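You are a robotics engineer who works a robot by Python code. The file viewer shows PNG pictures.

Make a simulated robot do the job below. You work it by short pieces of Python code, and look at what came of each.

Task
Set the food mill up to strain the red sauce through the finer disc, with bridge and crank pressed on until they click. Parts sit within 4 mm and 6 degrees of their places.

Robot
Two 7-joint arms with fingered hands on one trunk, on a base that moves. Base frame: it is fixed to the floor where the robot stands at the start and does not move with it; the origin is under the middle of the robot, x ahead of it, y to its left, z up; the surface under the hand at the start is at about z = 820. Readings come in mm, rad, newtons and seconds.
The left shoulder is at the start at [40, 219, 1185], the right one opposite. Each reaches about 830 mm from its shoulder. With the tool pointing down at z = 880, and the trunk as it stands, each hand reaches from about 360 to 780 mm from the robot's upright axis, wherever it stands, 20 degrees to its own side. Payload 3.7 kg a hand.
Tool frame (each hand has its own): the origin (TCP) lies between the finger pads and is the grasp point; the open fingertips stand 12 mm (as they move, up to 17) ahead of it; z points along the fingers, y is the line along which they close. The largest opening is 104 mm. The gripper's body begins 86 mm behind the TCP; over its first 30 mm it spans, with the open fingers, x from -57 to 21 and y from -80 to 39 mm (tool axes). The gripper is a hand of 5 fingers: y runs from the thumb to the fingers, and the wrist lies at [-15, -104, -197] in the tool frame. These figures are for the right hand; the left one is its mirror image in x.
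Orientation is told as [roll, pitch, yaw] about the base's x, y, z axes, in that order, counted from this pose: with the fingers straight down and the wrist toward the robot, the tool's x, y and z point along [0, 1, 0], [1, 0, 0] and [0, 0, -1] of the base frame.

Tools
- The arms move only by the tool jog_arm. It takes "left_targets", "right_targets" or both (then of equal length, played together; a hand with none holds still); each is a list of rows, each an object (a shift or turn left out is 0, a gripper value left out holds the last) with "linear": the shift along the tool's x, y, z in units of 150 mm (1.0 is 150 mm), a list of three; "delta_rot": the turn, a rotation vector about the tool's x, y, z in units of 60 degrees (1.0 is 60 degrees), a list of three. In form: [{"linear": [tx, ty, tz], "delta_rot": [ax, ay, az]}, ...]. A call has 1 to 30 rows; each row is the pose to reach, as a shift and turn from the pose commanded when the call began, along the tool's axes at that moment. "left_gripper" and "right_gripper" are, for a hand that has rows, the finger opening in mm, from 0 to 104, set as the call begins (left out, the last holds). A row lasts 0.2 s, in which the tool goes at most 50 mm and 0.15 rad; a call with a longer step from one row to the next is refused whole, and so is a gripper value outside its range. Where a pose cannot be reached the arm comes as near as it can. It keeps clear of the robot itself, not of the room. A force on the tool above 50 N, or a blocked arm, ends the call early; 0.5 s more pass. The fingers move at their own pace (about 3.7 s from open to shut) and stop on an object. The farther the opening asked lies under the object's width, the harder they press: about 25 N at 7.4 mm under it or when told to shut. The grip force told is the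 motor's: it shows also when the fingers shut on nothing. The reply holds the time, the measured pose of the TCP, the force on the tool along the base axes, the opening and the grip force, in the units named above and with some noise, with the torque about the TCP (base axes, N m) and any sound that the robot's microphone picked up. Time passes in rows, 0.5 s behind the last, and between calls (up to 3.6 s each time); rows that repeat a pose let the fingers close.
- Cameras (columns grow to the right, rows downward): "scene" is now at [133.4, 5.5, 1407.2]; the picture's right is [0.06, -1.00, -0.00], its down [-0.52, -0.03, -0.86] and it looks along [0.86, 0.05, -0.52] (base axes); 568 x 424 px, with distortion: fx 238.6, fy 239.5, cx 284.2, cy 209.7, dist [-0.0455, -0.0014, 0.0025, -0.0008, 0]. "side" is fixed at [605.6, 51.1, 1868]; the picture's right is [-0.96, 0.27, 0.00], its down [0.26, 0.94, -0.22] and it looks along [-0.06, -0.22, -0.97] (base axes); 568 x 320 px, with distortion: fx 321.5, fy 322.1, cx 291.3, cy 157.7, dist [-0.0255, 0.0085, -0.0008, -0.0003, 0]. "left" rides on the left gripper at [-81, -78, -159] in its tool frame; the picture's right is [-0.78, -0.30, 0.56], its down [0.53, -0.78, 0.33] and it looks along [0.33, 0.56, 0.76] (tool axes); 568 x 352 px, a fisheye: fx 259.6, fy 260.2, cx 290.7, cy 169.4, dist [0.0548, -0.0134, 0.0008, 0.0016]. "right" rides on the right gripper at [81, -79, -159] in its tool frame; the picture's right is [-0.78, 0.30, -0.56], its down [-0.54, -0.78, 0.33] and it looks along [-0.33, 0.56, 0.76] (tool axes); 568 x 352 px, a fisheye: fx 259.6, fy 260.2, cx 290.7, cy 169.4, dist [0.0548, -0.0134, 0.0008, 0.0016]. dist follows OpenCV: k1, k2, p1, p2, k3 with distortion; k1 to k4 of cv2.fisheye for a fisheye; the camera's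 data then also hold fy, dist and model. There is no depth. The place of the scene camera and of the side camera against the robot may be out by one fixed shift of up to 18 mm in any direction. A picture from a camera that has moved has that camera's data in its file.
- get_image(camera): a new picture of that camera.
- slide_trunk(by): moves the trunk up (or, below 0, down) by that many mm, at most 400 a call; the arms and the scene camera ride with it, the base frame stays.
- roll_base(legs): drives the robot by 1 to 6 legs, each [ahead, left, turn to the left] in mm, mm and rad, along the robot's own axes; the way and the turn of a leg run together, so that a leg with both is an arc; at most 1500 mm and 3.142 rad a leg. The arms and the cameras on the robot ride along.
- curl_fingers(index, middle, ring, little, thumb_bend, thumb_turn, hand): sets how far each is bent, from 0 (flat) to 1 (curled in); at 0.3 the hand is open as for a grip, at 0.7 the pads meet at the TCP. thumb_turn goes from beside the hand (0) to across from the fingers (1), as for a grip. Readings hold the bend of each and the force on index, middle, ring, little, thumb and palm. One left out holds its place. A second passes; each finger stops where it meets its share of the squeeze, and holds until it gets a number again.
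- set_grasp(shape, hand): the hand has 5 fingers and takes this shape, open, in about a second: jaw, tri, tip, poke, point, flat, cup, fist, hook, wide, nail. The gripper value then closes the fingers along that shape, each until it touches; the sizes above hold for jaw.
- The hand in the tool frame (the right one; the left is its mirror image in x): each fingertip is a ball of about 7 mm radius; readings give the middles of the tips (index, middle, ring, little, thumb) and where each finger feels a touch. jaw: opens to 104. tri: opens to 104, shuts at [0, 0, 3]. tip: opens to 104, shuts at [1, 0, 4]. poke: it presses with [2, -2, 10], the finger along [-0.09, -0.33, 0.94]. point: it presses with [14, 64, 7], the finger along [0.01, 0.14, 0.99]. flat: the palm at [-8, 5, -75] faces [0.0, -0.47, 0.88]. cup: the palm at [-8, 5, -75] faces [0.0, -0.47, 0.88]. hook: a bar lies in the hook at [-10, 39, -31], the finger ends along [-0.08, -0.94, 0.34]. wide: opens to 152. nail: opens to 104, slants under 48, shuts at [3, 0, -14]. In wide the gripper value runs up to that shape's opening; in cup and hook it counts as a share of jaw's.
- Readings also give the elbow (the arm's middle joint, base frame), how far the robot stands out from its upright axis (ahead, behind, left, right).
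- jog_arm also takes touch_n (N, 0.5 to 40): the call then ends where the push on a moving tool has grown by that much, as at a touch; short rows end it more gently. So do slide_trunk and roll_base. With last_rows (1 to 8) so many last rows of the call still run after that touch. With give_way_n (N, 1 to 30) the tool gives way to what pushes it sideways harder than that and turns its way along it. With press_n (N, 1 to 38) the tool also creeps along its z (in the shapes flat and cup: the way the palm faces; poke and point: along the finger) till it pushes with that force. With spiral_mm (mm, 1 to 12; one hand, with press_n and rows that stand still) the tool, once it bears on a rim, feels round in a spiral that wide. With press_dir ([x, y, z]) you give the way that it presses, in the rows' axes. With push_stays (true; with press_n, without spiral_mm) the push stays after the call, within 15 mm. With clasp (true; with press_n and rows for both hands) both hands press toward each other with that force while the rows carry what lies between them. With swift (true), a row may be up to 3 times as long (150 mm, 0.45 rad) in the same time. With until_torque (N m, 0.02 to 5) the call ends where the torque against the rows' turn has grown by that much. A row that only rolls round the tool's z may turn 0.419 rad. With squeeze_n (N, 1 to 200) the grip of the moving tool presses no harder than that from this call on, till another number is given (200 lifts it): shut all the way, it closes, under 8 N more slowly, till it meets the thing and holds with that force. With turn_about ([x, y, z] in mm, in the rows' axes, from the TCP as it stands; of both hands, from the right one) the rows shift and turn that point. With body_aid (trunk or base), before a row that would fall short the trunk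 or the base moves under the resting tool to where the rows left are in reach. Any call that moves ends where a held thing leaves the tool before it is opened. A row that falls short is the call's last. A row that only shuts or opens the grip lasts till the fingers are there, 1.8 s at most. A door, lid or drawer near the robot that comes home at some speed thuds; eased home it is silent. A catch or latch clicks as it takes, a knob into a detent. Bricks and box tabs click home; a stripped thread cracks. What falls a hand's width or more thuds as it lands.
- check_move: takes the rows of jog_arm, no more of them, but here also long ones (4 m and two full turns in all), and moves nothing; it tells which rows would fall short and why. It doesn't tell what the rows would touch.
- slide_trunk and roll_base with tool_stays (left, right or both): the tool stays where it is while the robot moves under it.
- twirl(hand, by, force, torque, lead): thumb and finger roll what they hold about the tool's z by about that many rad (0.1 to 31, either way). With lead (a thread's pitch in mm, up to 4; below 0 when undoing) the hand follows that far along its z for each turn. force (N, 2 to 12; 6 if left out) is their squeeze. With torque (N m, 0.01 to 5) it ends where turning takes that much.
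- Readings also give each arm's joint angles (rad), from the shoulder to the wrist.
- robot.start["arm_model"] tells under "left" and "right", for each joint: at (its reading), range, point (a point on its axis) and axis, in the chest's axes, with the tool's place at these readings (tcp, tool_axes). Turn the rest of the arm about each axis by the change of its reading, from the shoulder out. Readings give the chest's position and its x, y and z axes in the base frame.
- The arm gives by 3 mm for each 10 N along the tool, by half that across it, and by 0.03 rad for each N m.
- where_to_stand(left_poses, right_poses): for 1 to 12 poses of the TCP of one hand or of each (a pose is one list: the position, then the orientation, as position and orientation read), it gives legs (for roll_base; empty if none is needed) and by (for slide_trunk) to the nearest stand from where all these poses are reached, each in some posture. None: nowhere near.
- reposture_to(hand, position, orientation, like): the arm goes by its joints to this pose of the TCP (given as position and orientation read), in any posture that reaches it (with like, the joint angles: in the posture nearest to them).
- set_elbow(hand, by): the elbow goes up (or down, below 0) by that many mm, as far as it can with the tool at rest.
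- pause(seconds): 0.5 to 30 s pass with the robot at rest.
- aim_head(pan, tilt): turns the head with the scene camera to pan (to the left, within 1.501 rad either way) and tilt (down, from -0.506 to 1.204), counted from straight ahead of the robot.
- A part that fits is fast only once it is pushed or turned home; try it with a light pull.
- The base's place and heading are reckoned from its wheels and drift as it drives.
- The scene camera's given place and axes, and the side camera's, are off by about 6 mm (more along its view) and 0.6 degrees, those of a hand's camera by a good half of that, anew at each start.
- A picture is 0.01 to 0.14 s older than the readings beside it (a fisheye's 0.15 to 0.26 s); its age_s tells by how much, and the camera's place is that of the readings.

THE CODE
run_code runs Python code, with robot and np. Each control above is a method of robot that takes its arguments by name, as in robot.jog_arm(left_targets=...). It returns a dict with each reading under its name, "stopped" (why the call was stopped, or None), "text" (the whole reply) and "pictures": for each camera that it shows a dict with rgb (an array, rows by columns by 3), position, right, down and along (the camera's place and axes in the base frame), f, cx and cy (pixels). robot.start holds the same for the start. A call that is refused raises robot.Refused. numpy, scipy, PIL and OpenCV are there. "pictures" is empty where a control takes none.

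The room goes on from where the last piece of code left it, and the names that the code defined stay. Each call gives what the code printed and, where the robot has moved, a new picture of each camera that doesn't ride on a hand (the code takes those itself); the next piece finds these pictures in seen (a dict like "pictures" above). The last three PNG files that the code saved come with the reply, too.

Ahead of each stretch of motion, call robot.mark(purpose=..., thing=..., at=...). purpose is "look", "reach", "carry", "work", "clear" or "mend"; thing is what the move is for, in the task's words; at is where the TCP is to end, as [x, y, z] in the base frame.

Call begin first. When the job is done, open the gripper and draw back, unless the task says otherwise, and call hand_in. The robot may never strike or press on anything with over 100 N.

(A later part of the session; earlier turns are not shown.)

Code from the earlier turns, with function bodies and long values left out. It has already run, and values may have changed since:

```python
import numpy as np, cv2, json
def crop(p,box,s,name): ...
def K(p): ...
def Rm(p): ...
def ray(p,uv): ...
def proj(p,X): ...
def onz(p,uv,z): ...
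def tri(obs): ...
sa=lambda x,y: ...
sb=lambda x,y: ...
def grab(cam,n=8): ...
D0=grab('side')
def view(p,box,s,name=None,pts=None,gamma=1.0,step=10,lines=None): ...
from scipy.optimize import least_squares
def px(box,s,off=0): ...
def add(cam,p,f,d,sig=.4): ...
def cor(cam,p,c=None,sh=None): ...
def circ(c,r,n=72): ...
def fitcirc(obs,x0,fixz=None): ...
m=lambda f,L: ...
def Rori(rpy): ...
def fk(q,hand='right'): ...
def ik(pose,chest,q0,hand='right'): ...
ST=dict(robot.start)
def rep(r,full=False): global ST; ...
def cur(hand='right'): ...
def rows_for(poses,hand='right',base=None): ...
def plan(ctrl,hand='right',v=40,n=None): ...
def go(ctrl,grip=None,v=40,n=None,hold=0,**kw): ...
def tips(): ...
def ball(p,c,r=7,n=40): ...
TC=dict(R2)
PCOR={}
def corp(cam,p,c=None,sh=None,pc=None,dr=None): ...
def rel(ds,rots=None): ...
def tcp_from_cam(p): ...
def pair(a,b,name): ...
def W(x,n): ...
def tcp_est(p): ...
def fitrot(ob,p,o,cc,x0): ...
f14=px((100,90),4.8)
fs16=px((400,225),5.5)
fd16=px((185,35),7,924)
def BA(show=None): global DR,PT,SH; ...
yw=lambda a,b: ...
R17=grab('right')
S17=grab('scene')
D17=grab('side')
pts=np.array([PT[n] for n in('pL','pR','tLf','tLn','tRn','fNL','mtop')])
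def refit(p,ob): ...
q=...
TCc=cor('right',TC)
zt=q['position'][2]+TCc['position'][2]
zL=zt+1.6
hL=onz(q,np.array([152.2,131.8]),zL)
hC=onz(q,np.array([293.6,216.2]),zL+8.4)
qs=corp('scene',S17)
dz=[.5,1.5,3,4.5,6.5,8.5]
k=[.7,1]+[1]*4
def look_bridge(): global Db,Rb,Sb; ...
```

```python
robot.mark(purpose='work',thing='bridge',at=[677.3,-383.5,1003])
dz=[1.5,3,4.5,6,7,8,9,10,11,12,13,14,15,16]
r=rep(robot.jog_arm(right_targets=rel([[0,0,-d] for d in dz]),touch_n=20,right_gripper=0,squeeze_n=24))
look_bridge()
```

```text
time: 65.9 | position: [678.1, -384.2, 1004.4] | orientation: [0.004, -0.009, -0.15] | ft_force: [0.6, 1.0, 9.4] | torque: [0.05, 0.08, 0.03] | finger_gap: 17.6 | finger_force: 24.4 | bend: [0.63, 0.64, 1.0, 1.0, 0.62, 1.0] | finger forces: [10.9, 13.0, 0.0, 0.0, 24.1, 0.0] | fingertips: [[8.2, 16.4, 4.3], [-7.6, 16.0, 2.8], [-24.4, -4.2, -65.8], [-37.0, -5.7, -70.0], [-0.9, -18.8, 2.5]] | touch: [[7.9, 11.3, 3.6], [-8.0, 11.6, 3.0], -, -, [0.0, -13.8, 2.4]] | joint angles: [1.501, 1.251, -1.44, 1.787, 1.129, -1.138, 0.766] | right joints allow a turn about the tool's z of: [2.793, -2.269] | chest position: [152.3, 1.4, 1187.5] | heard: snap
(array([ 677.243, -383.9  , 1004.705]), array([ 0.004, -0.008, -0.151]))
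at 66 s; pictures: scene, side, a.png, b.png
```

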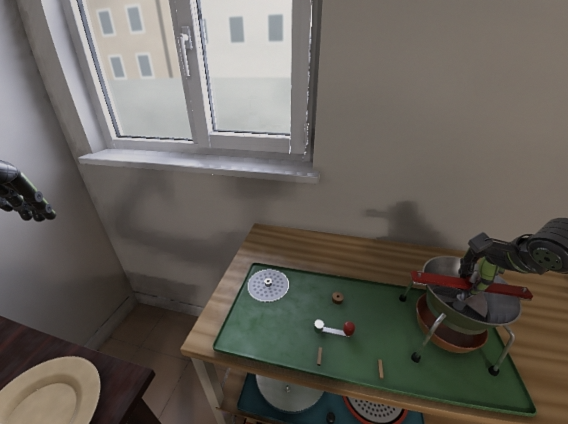

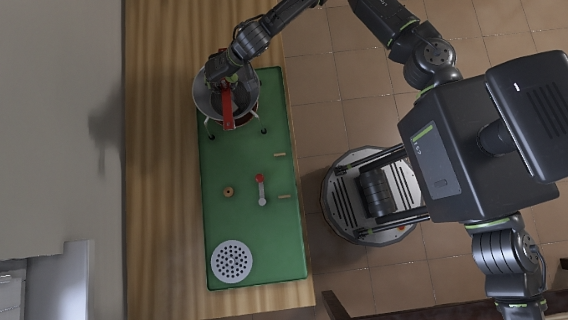

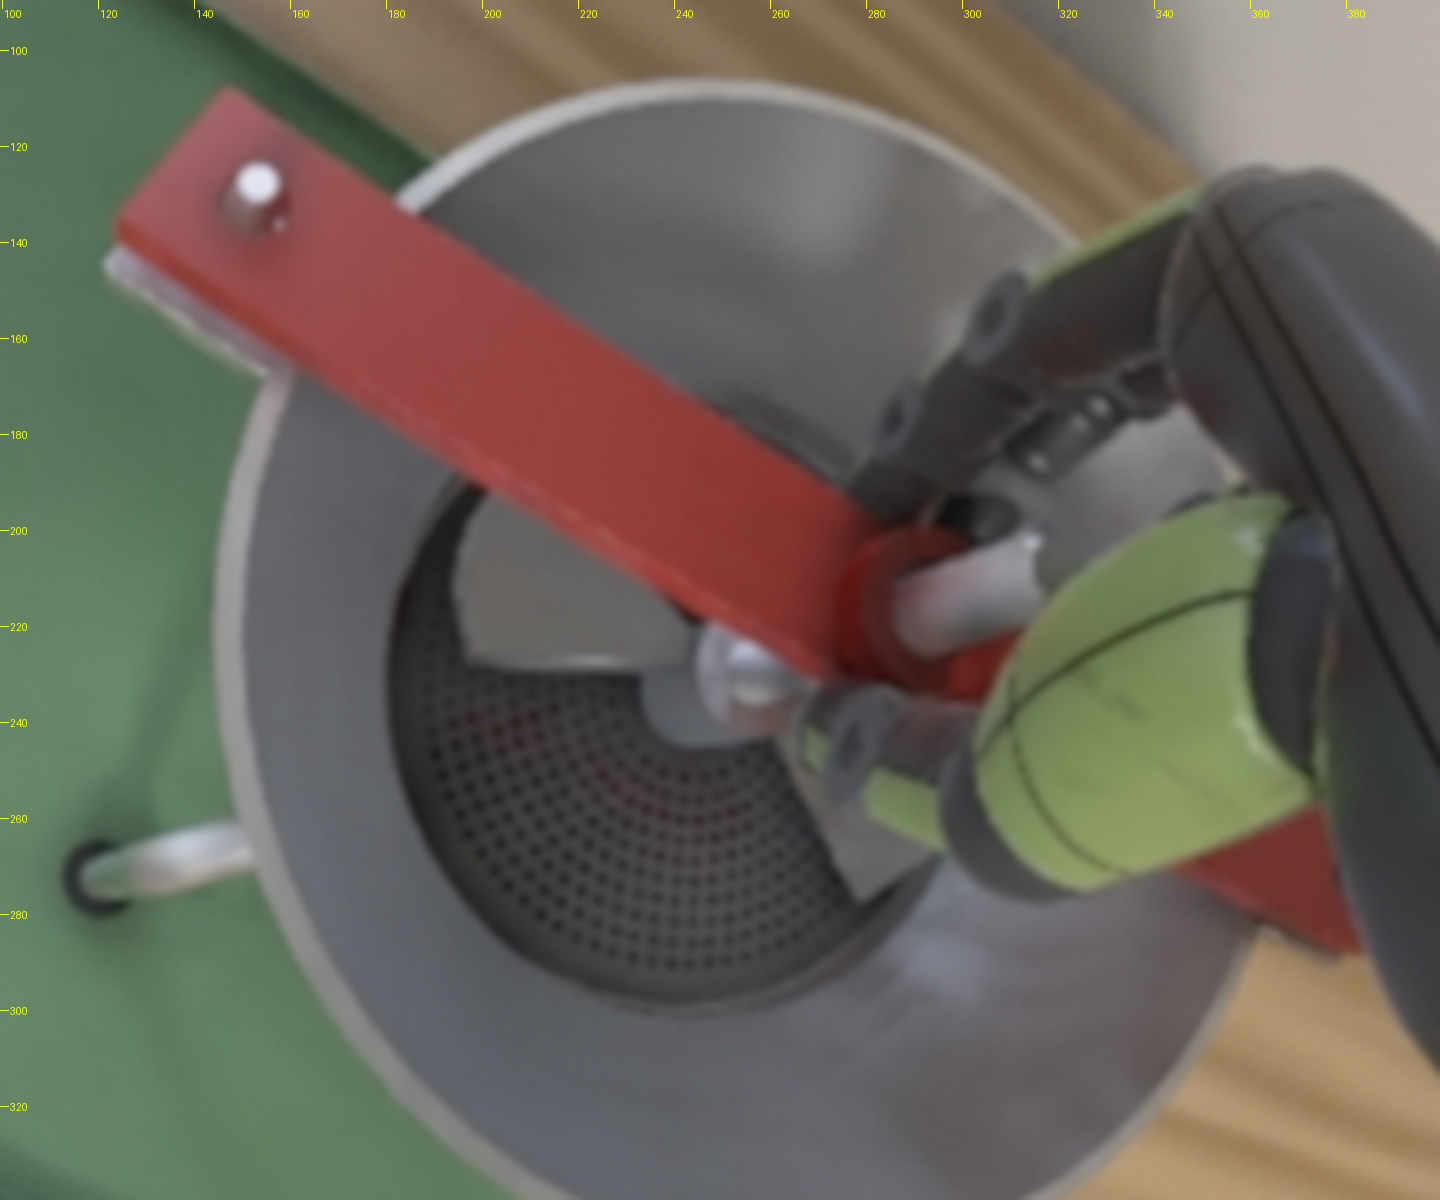

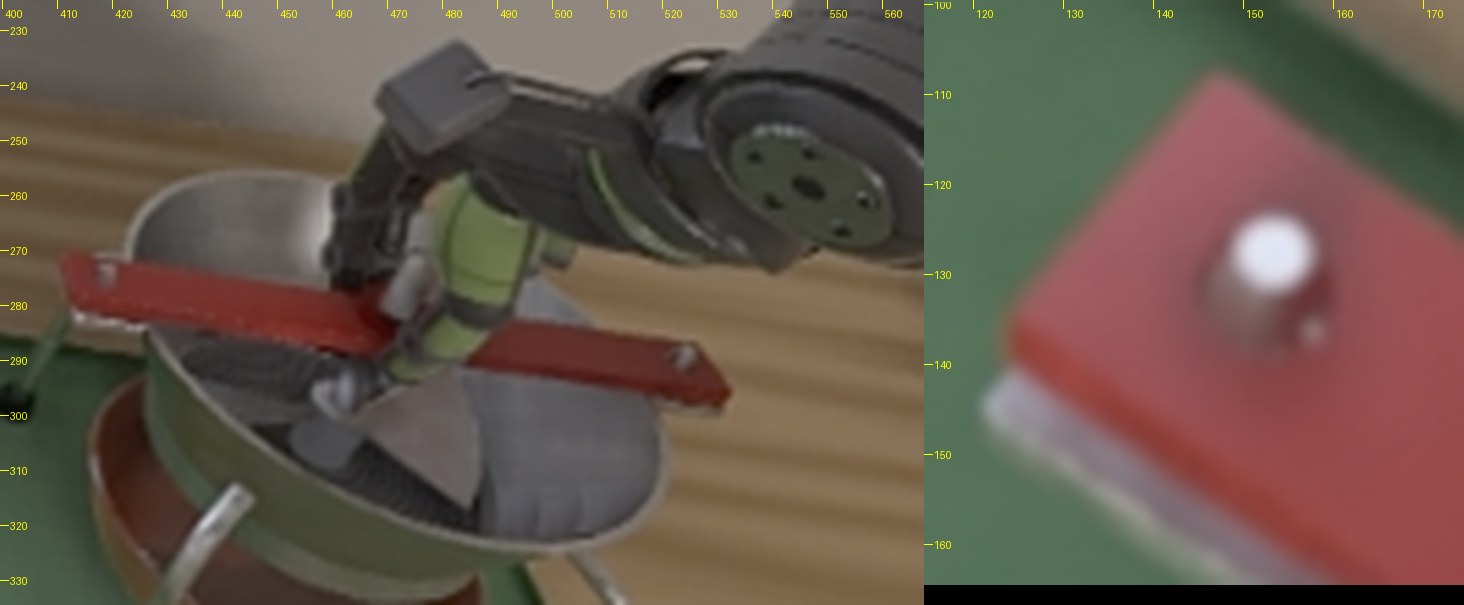

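```python
Rsn=Rb
robot.mark(purpose='work',thing='bridge',at=[677.3,-383.5,1006])
r=rep(robot.jog_arm(right_targets=rel([[0,0,d] for d in [2.5,5,7,8.5,9.5,9.5,9.5]]),touch_n=14))
look_bridge()
```

```text
time: 67.5 | position: [677.8, -384.3, 1005.9] | orientation: [0.004, 0.001, -0.151] | ft_force: [-0.3, 1.9, -4.6] | mean force: [-0.05, 1.88, -3.87] | torque: [0.01, 0.0, 0.03] | finger_gap: 17.8 | finger_force: 23.8 | bend: [0.63, 0.63, 1.0, 1.0, 0.62, 1.0] | finger forces: [10.0, 11.5, 0.1, 0.0, 22.1, 0.0] | fingertips: [[8.2, 16.4, 4.3], [-8.5, 15.9, 3.7], [-24.4, -4.2, -65.8], [-37.0, -5.7, -70.0], [1.5, -18.6, 2.9]] | touch: [[8.8, 11.9, 4.0], [-7.7, 12.7, 4.2], -, -, [1.0, -14.1, 3.2]] | joint angles: [1.506, 1.251, -1.436, 1.789, 1.138, -1.15, 0.761] | right joints allow a turn about the tool's z of: [2.793, -2.269] | chest position: [153.2, 0.5, 1186.1]
(array([ 677.851, -384.319, 1005.869]), array([ 0.003,  0.001, -0.151]))
at 68 s; pictures: scene, side, a.png, b.png
```

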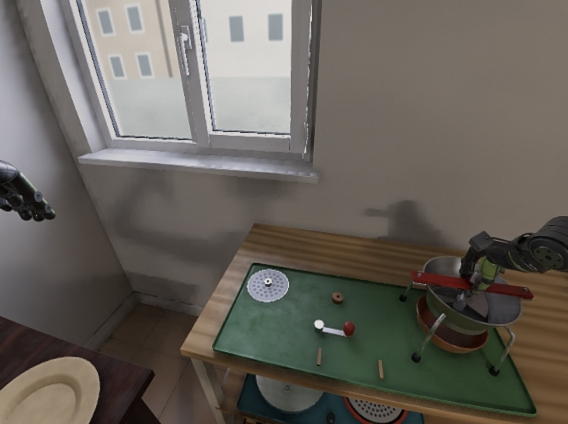

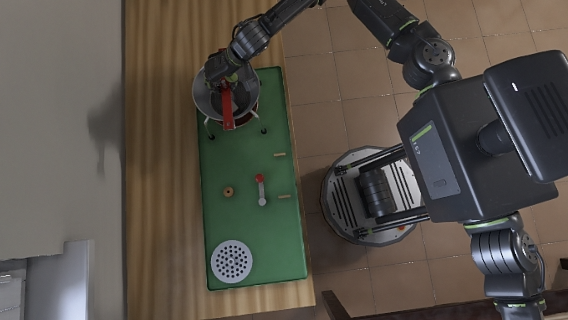

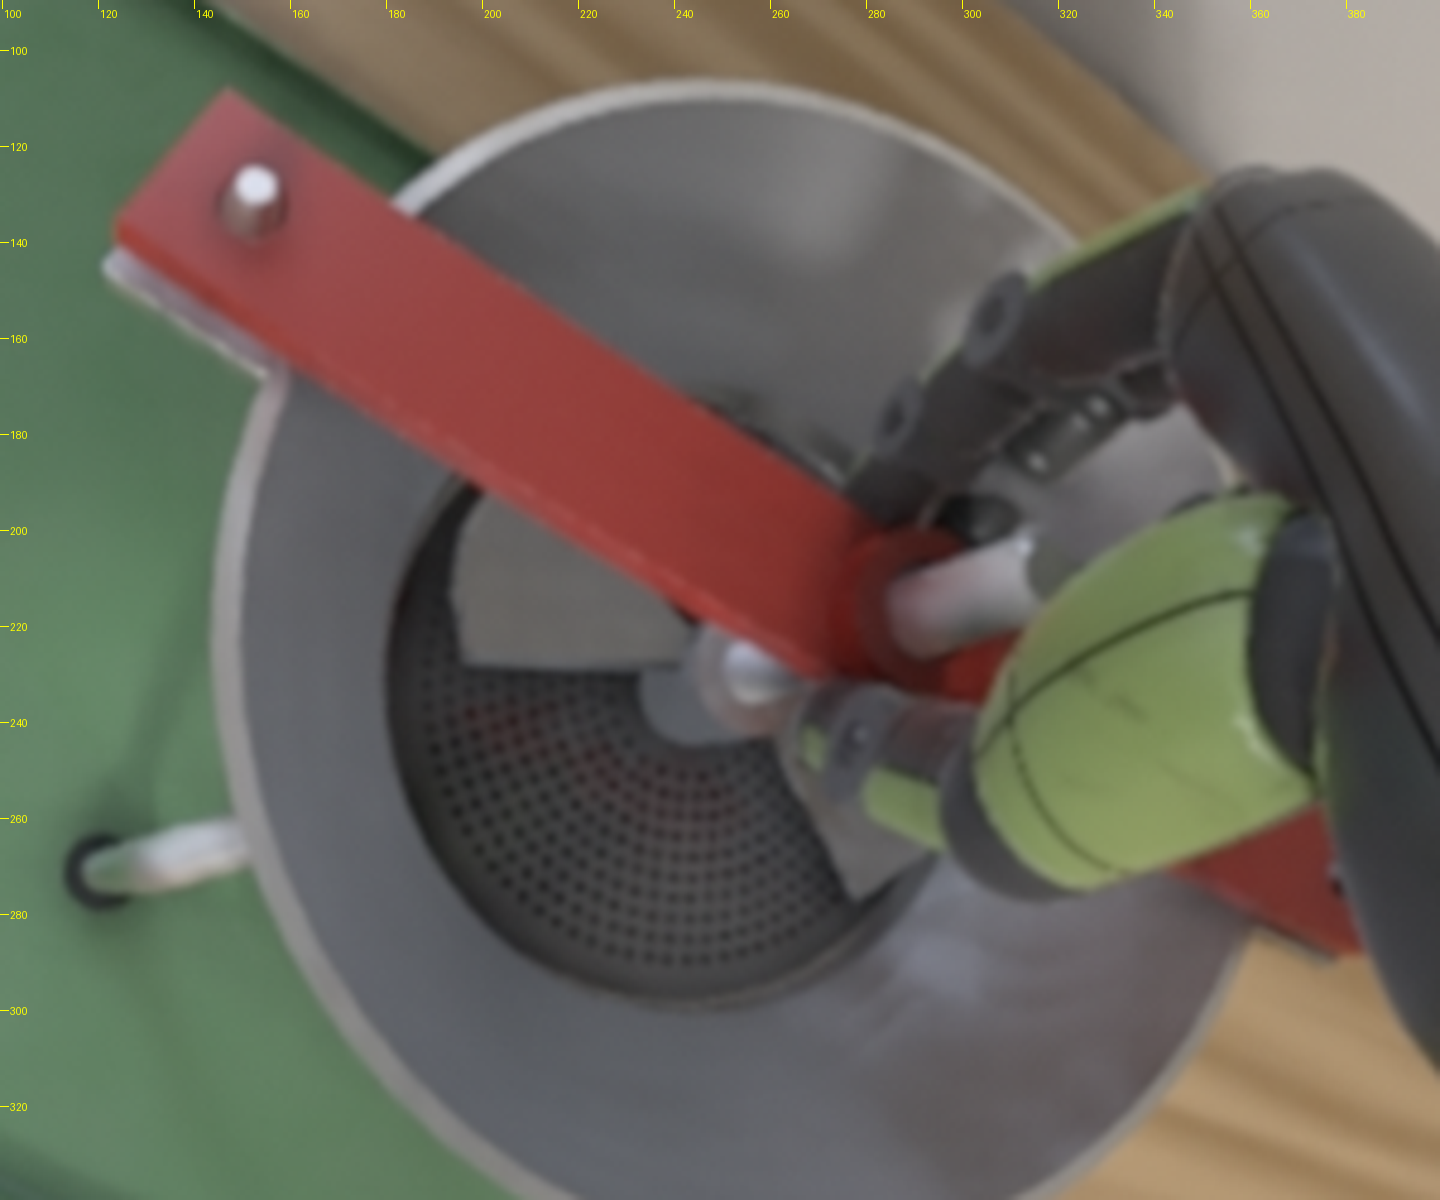

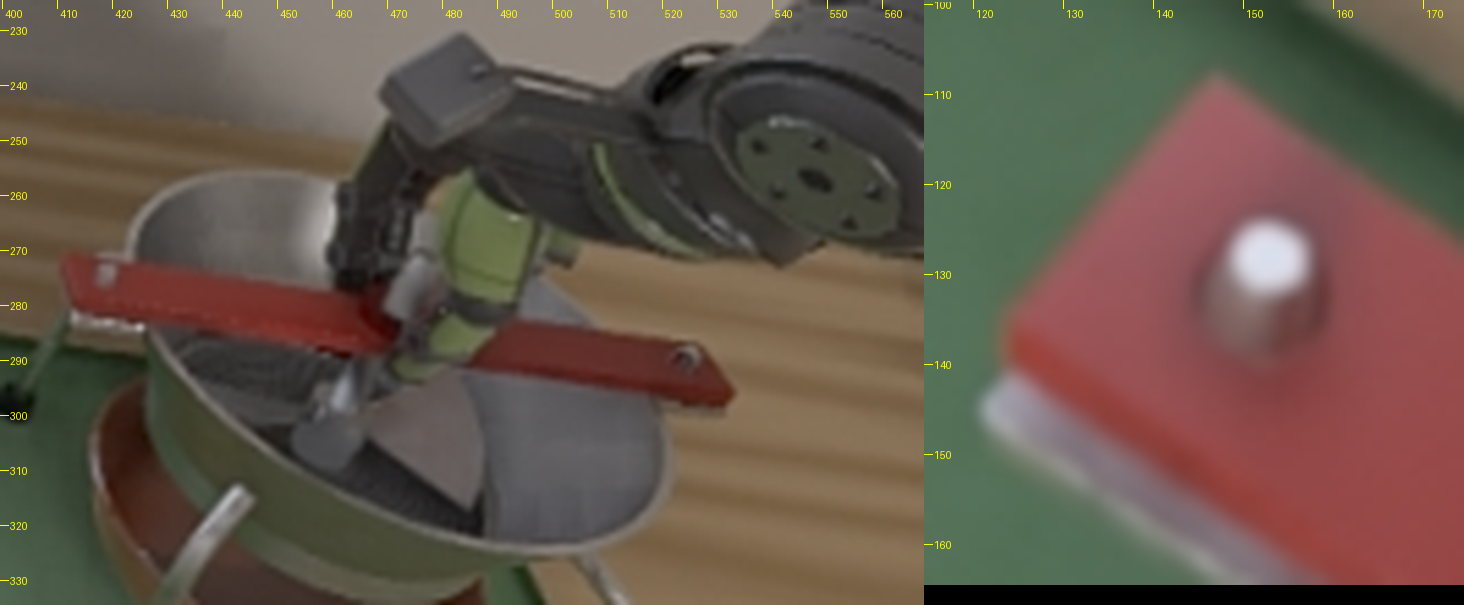

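```python
robot.mark(purpose='clear',thing='bridge',at=[677.5,-383.5,1070])
r=rep(robot.jog_arm(right_targets=rel([[0,.8,d] for d in [-2.5,-2.5,-2.5,-1,6,20,38,54,62]],[[0,0,a] for a in [0,0,0,0,0,.03,.1,.17,.2]]),right_gripper=42))
R18=grab('right');S18=grab('scene');D18=grab('side');P18=tcp_est(R18);print(P18)
robot.mark(purpose='reach',thing='crank',at=[667.8,-53,882])
r=go([[670,-180,1085,0,0,.05],[667.8,-53,1010,0,0,.05],[667.8,-53,882,0,0,.05]],v=38)
R19=grab('right');S19=grab('scene');D19=grab('side');print(tcp_est(R19))
pts=np.array([PT[n] for n in('pL','pR','tLf','tLn','tRn','fNL','mtop','chub','knob')])
view(R18,(100,90,400,340),4.6,'a.png',proj(corp('right',R18),pts),.8,20)
view(R19,(200,150,400,320),6,'b.png',proj(corp('right',R19),pts),.8,20)
```

```text
time: 69.6 | position: [676.5, -382.2, 1067.6] | orientation: [0.003, -0.002, 0.047] | ft_force: [0.0, -1.1, 0.7] | torque: [0.02, 0.0, -0.01] | finger_gap: 42.3 | finger_force: 0.0 | bend: [0.54, 0.54, 0.95, 0.96, 0.54, 1.0] | finger forces: [0.1, 0.0, 0.0, 0.0, 0.0, 0.0] | fingertips: [[8.5, 28.7, 4.0], [-8.8, 28.7, 4.5], [-25.5, -6.8, -56.2], [-37.0, -8.1, -62.3], [0.2, -29.1, 2.6]] | joint angles: [1.593, 1.243, -1.34, 1.71, 1.349, -1.227, 0.438] | right joints allow a turn about the tool's z of: [2.618, -1.92] | chest position: [152.7, 0.3, 1186.2]
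(array([ 675.91, -382.22, 1068.48]), array([0.003, 0.   , 0.047]))
time: 73.6 | position: [669.7, -52.7, 882.3] | orientation: [-0.003, 0.001, 0.052] | ft_force: [-0.6, -0.4, 1.0] | torque: [0.02, 0.01, 0.02] | finger_gap: 42.3 | finger_force: 0.1 | bend: [0.54, 0.54, 0.95, 0.96, 0.54, 1.0] | finger forces: [0.0, 0.0, 0.1, 0.0, 0.0, 0.1] | fingertips: [[8.5, 28.7, 4.0], [-8.8, 28.7, 4.5], [-25.5, -6.8, -56.2], [-37.0, -8.1, -62.3], [0.2, -29.1, 2.6]] | joint angles: [1.367, 0.489, -1.656, 1.791, 0.71, -1.281, 1.408] | right joints allow a turn about the tool's z of: [2.443, -2.793] | chest position: [153.8, 2.3, 1183.8]
(array([669.186, -52.824, 883.174]), array([-0.002,  0.002,  0.053]))
at 74 s; pictures: scene, side, a.png, b.png
```

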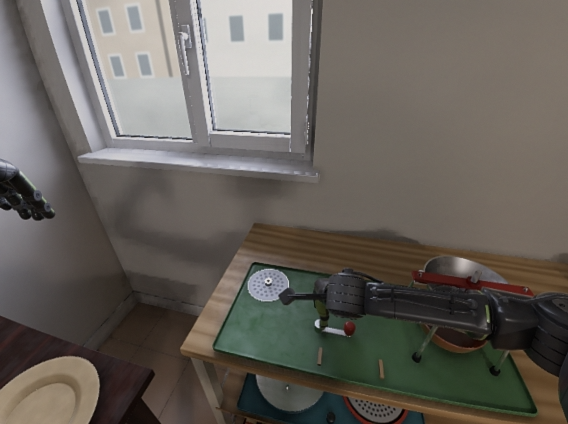

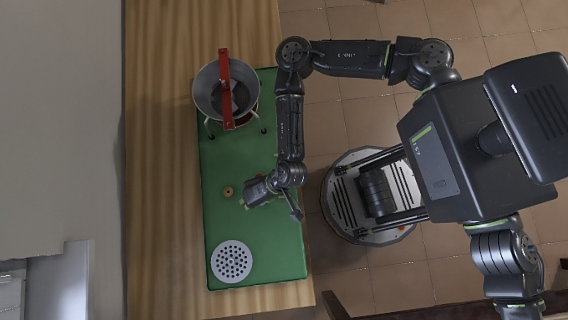

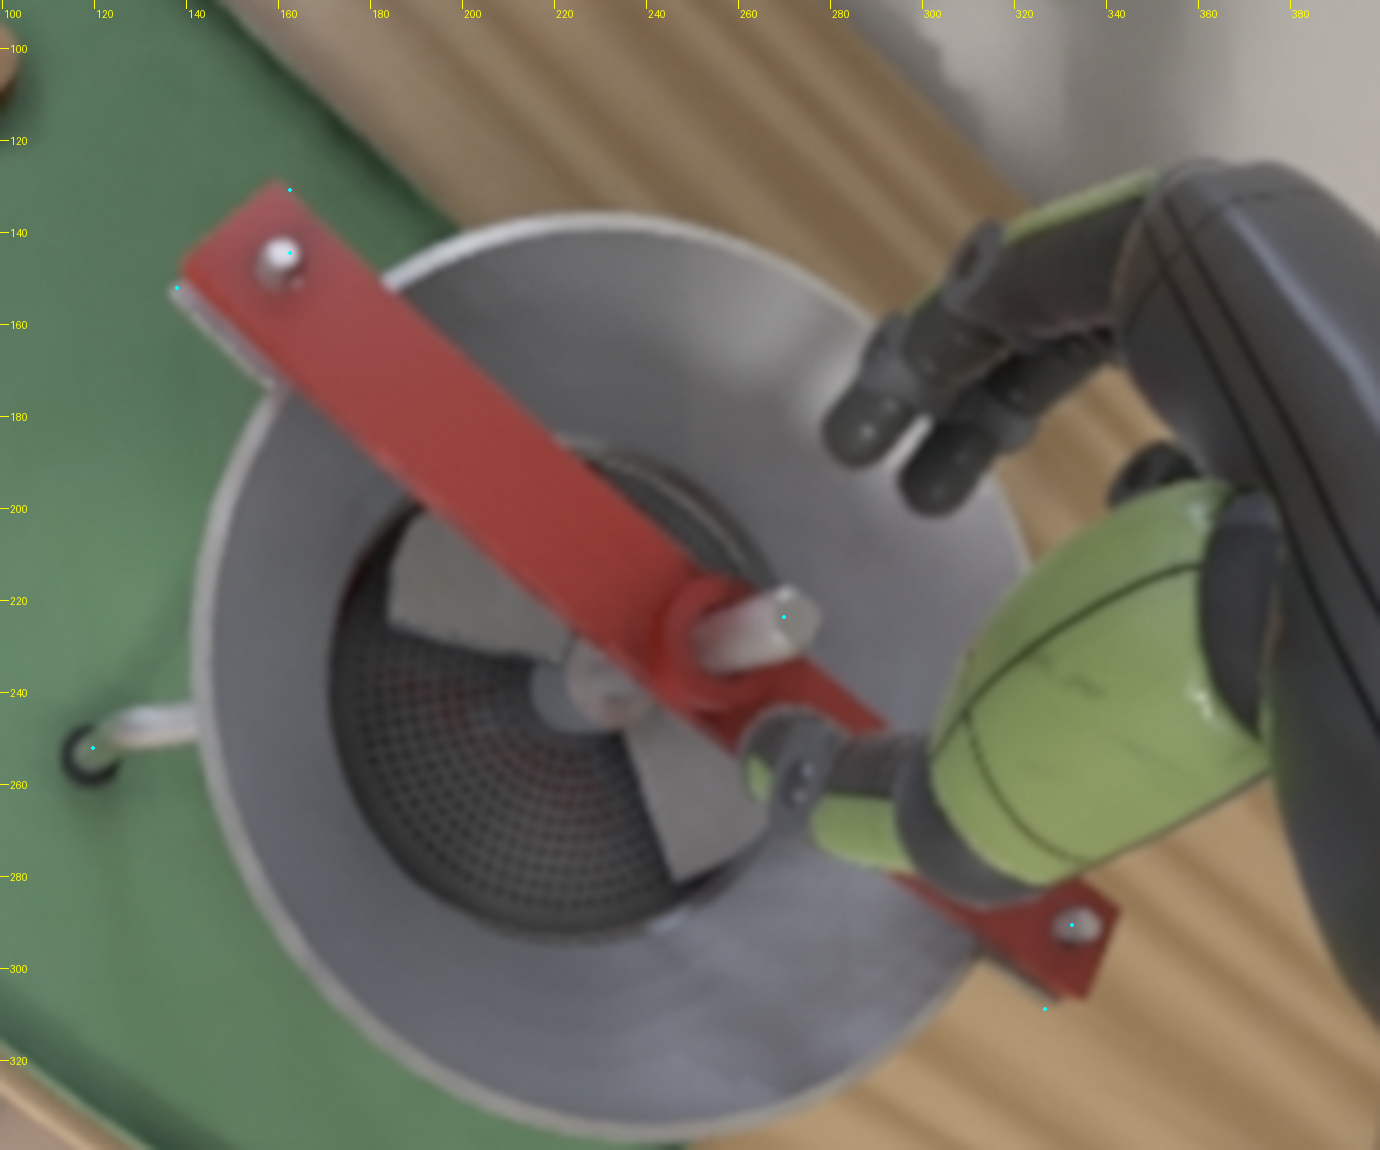

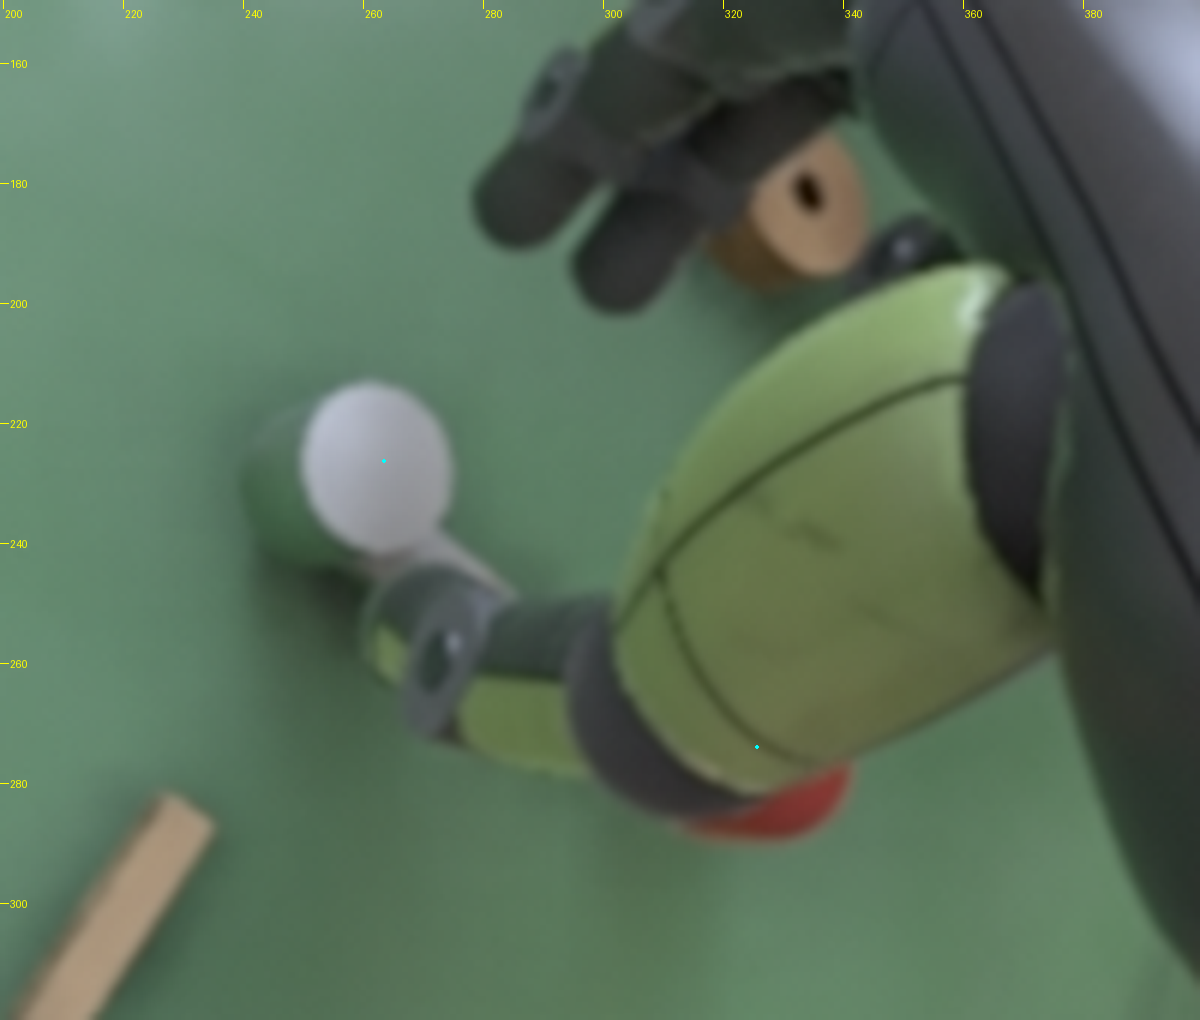

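```python
f19=px((200,150),6)
h=onz(TCc,f19(377,467),883-847);print(h)
d=cur()[1]@np.r_[h[:2]-[.2,-.9],0];print(d)
robot.mark(purpose='reach',thing='crank',at=[667.3,-53,843])
w=np.array([.1,.32,.6,.82,.95,1])
r=rep(robot.jog_arm(right_targets=rel([np.array([d[0],d[1],-39.5])*k for k in w]),right_gripper=34))
r=rep(robot.jog_arm(right_targets=rel([[0,0,0]]*4),right_gripper=0,squeeze_n=18))
R20=grab('right');print(tcp_est(R20))
view(R20,(200,150,400,320),6,'a.png',proj(TCc,np.array(ST['right_fingertips'])),.8,20)
pair(view(D0,(185,40,275,145),7,None,None,.7),view(D19,(185,40,275,145),7,None,None,.7),'b.png')
```

```text
[ 1.266 -3.45  36.   ]
[-2.602  0.932 -0.001]
time: 75.1 | position: [665.7, -53.6, 842.5] | orientation: [-0.003, 0.001, 0.052] | ft_force: [-0.6, -0.6, 0.2] | torque: [0.0, 0.02, 0.02] | finger_gap: 33.4 | finger_force: 0.0 | bend: [0.57, 0.57, 0.95, 0.96, 0.57, 1.0] | finger forces: [0.0, 0.0, 0.1, 0.0, 0.0, 0.0] | fingertips: [[9.4, 24.3, 3.6], [-9.2, 23.3, 3.7], [-25.5, -6.8, -56.2], [-36.0, -8.8, -61.5], [-0.8, -25.4, 3.0]] | joint angles: [1.304, 0.475, -1.703, 1.747, 0.63, -1.225, 1.449] | right joints allow a turn about the tool's z of: [2.443, -0.873] | chest position: [153.8, 2.3, 1183.8]
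time: 77.2 | position: [665.7, -53.7, 842.6] | orientation: [-0.001, 0.001, 0.052] | ft_force: [-0.1, -0.5, -0.5] | mean force: [0.06, -0.05, -0.04] | torque: [0.02, -0.03, 0.02] | finger_gap: 14.1 | finger_force: 16.1 | bend: [0.64, 0.66, 1.0, 1.0, 0.63, 1.0] | finger forces: [9.1, 8.2, 0.1, 0.0, 13.9, 0.0] | fingertips: [[9.0, 13.8, 3.8], [-9.5, 12.7, 4.0], [-25.5, -5.8, -63.8], [-36.1, -7.3, -69.0], [0.0, -16.7, 3.0]] | touch: [[6.7, 10.2, 4.3], [-4.9, 10.1, 5.5], -, -, [-1.3, -11.7, 2.8]] | joint angles: [1.304, 0.475, -1.703, 1.749, 0.63, -1.225, 1.449] | right joints allow a turn about the tool's z of: [2.443, -0.873] | chest position: [153.8, 2.3, 1183.8]
(array([666.336, -53.884, 842.879]), array([-0.002,  0.002,  0.053]))
at 77 s; pictures: scene, side, a.png, b.png
```

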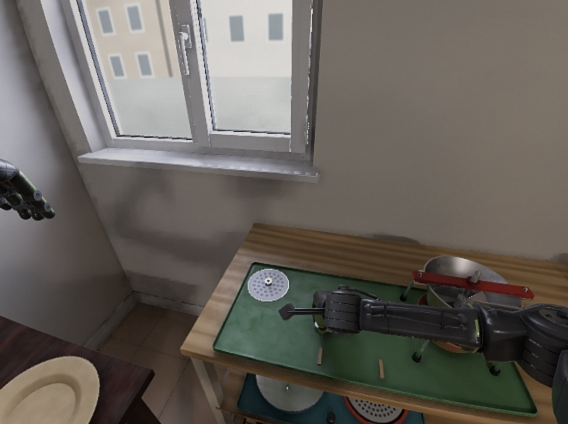

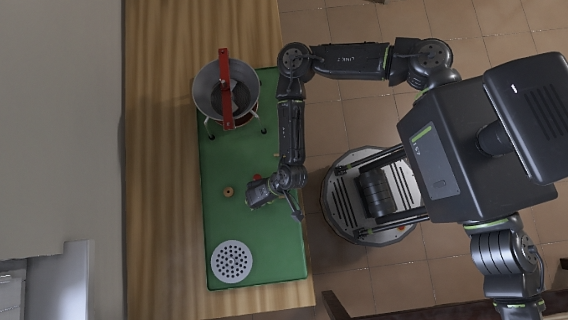

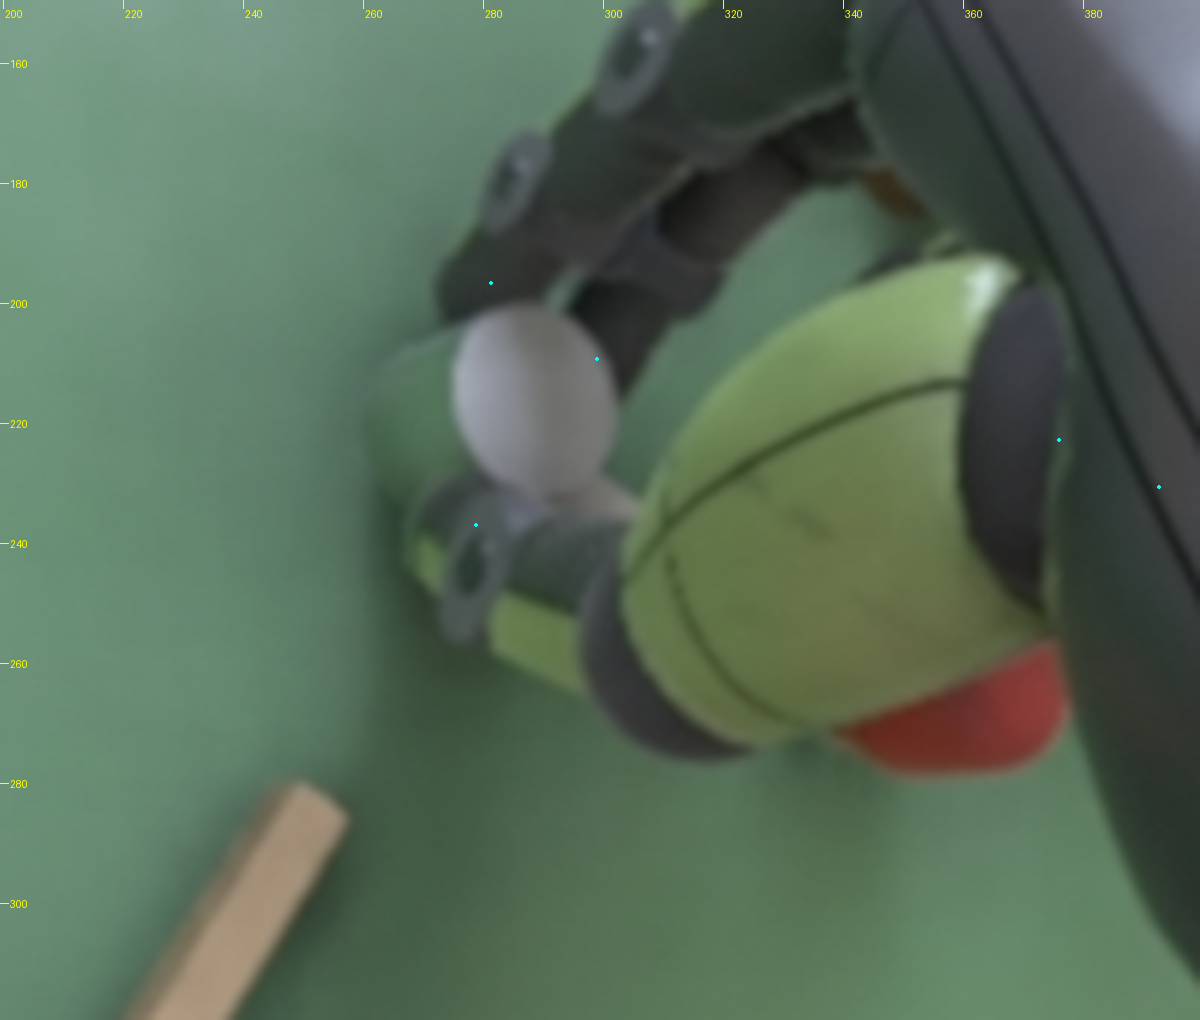

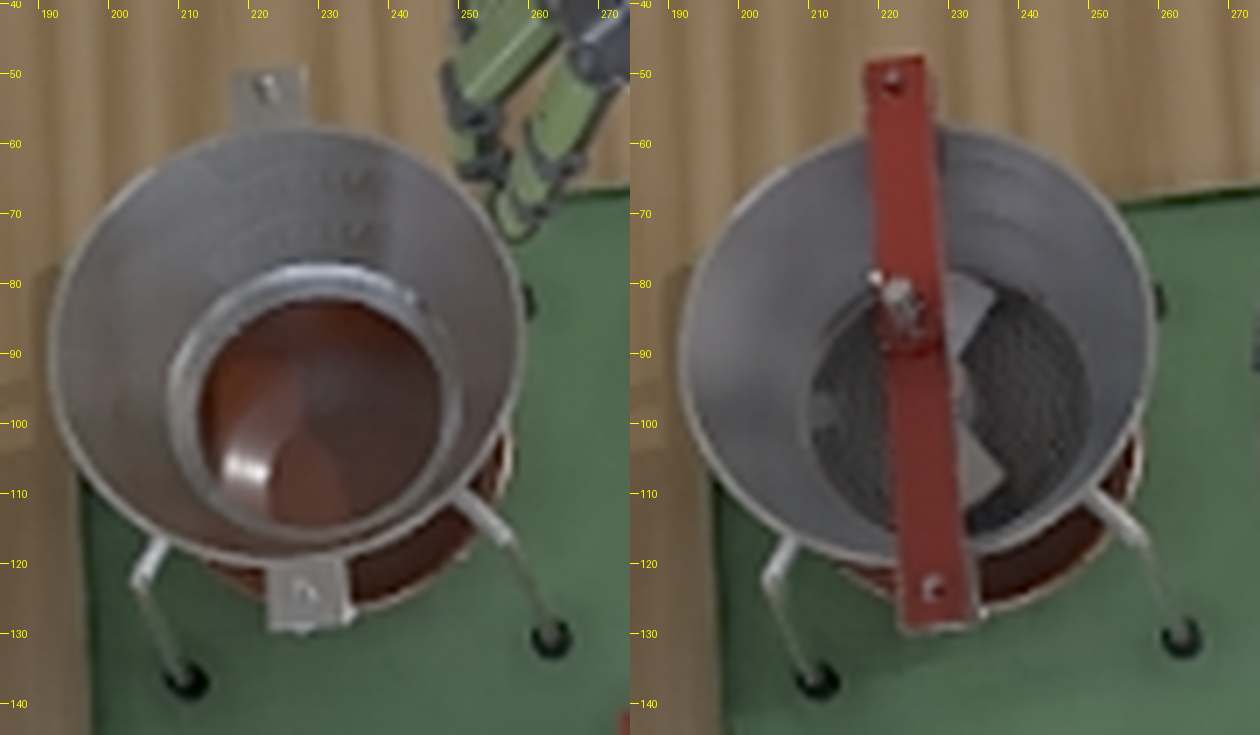

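```python
f18=px((100,90),4.6)
q=refit(R18,dict(pL=f18(282,252),pR=f18(1088,924),tLn=f18(167,291),fNL=f18(91,755),mhub=f18(614,678)))
top=onz(q,f18(797,618),1040);print(top)
ctrl=[[666,-53,1000,0,0,.05],[668,-110,1112,0,0,.05],[top[0]+.9,top[1],1110,0,0,.05],[top[0]+.9,top[1],1068,0,0,.05]]
assert np.linalg.norm(top[:2]-[675,-383])<4
robot.mark(purpose='carry',thing='crank',at=[float(top[0]+.9),float(top[1]),1068])
r=go(ctrl,v=38)
R21=grab('right');S21=grab('scene');D21=grab('side');print(tcp_est(R21))
view(R21,(100,90,400,340),4.6,'a.png',None,.8,20)
view(R21,(200,150,400,320),6,'b.png',None,.8,20)
pair(view(S21,(450,230,545,310),8,None,None,.7),view(D21,(195,45,255,105),10,None,None,.7),'c.png')
```

```text
[ 1.701 -0.12  -3.55   0.003 -0.    -0.008] [ 1.1  0.1 -1.9  0.9  1.7 -0.8  0.2 -0.1 -1.7  0.1  1.4 -0.1 -3.   1.3 -0.2 -2.6]
[ 676.305 -384.531 1040.   ]
time: 81.9 | position: [675.5, -384.3, 1070.5] | orientation: [-0.002, -0.002, 0.047] | ft_force: [-0.5, 1.6, -1.1] | torque: [0.02, -0.02, -0.04] | finger_gap: 12.6 | finger_force: 17.9 | bend: [0.64, 0.66, 1.0, 1.0, 0.63, 1.0] | finger forces: [11.0, 8.2, 0.1, 0.0, 16.4, 0.0] | fingertips: [[8.9, 14.1, 4.7], [-9.1, 12.0, 4.1], [-25.2, -3.3, -65.8], [-37.1, -6.8, -70.4], [0.4, -15.5, 2.7]] | touch: [[7.1, 10.0, 4.2], [-6.2, 9.2, 3.3], -, -, [-0.1, -10.8, 2.9]] | joint angles: [1.621, 1.246, -1.363, 1.712, 1.356, -1.229, 0.435] | right joints allow a turn about the tool's z of: [2.618, -1.92] | chest position: [152.7, -0.1, 1185.4]
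(array([ 676.222, -383.611, 1070.334]), array([-0.002, -0.001,  0.048]))
at 82 s; pictures: scene, side, a.png, b.png, c.png
```

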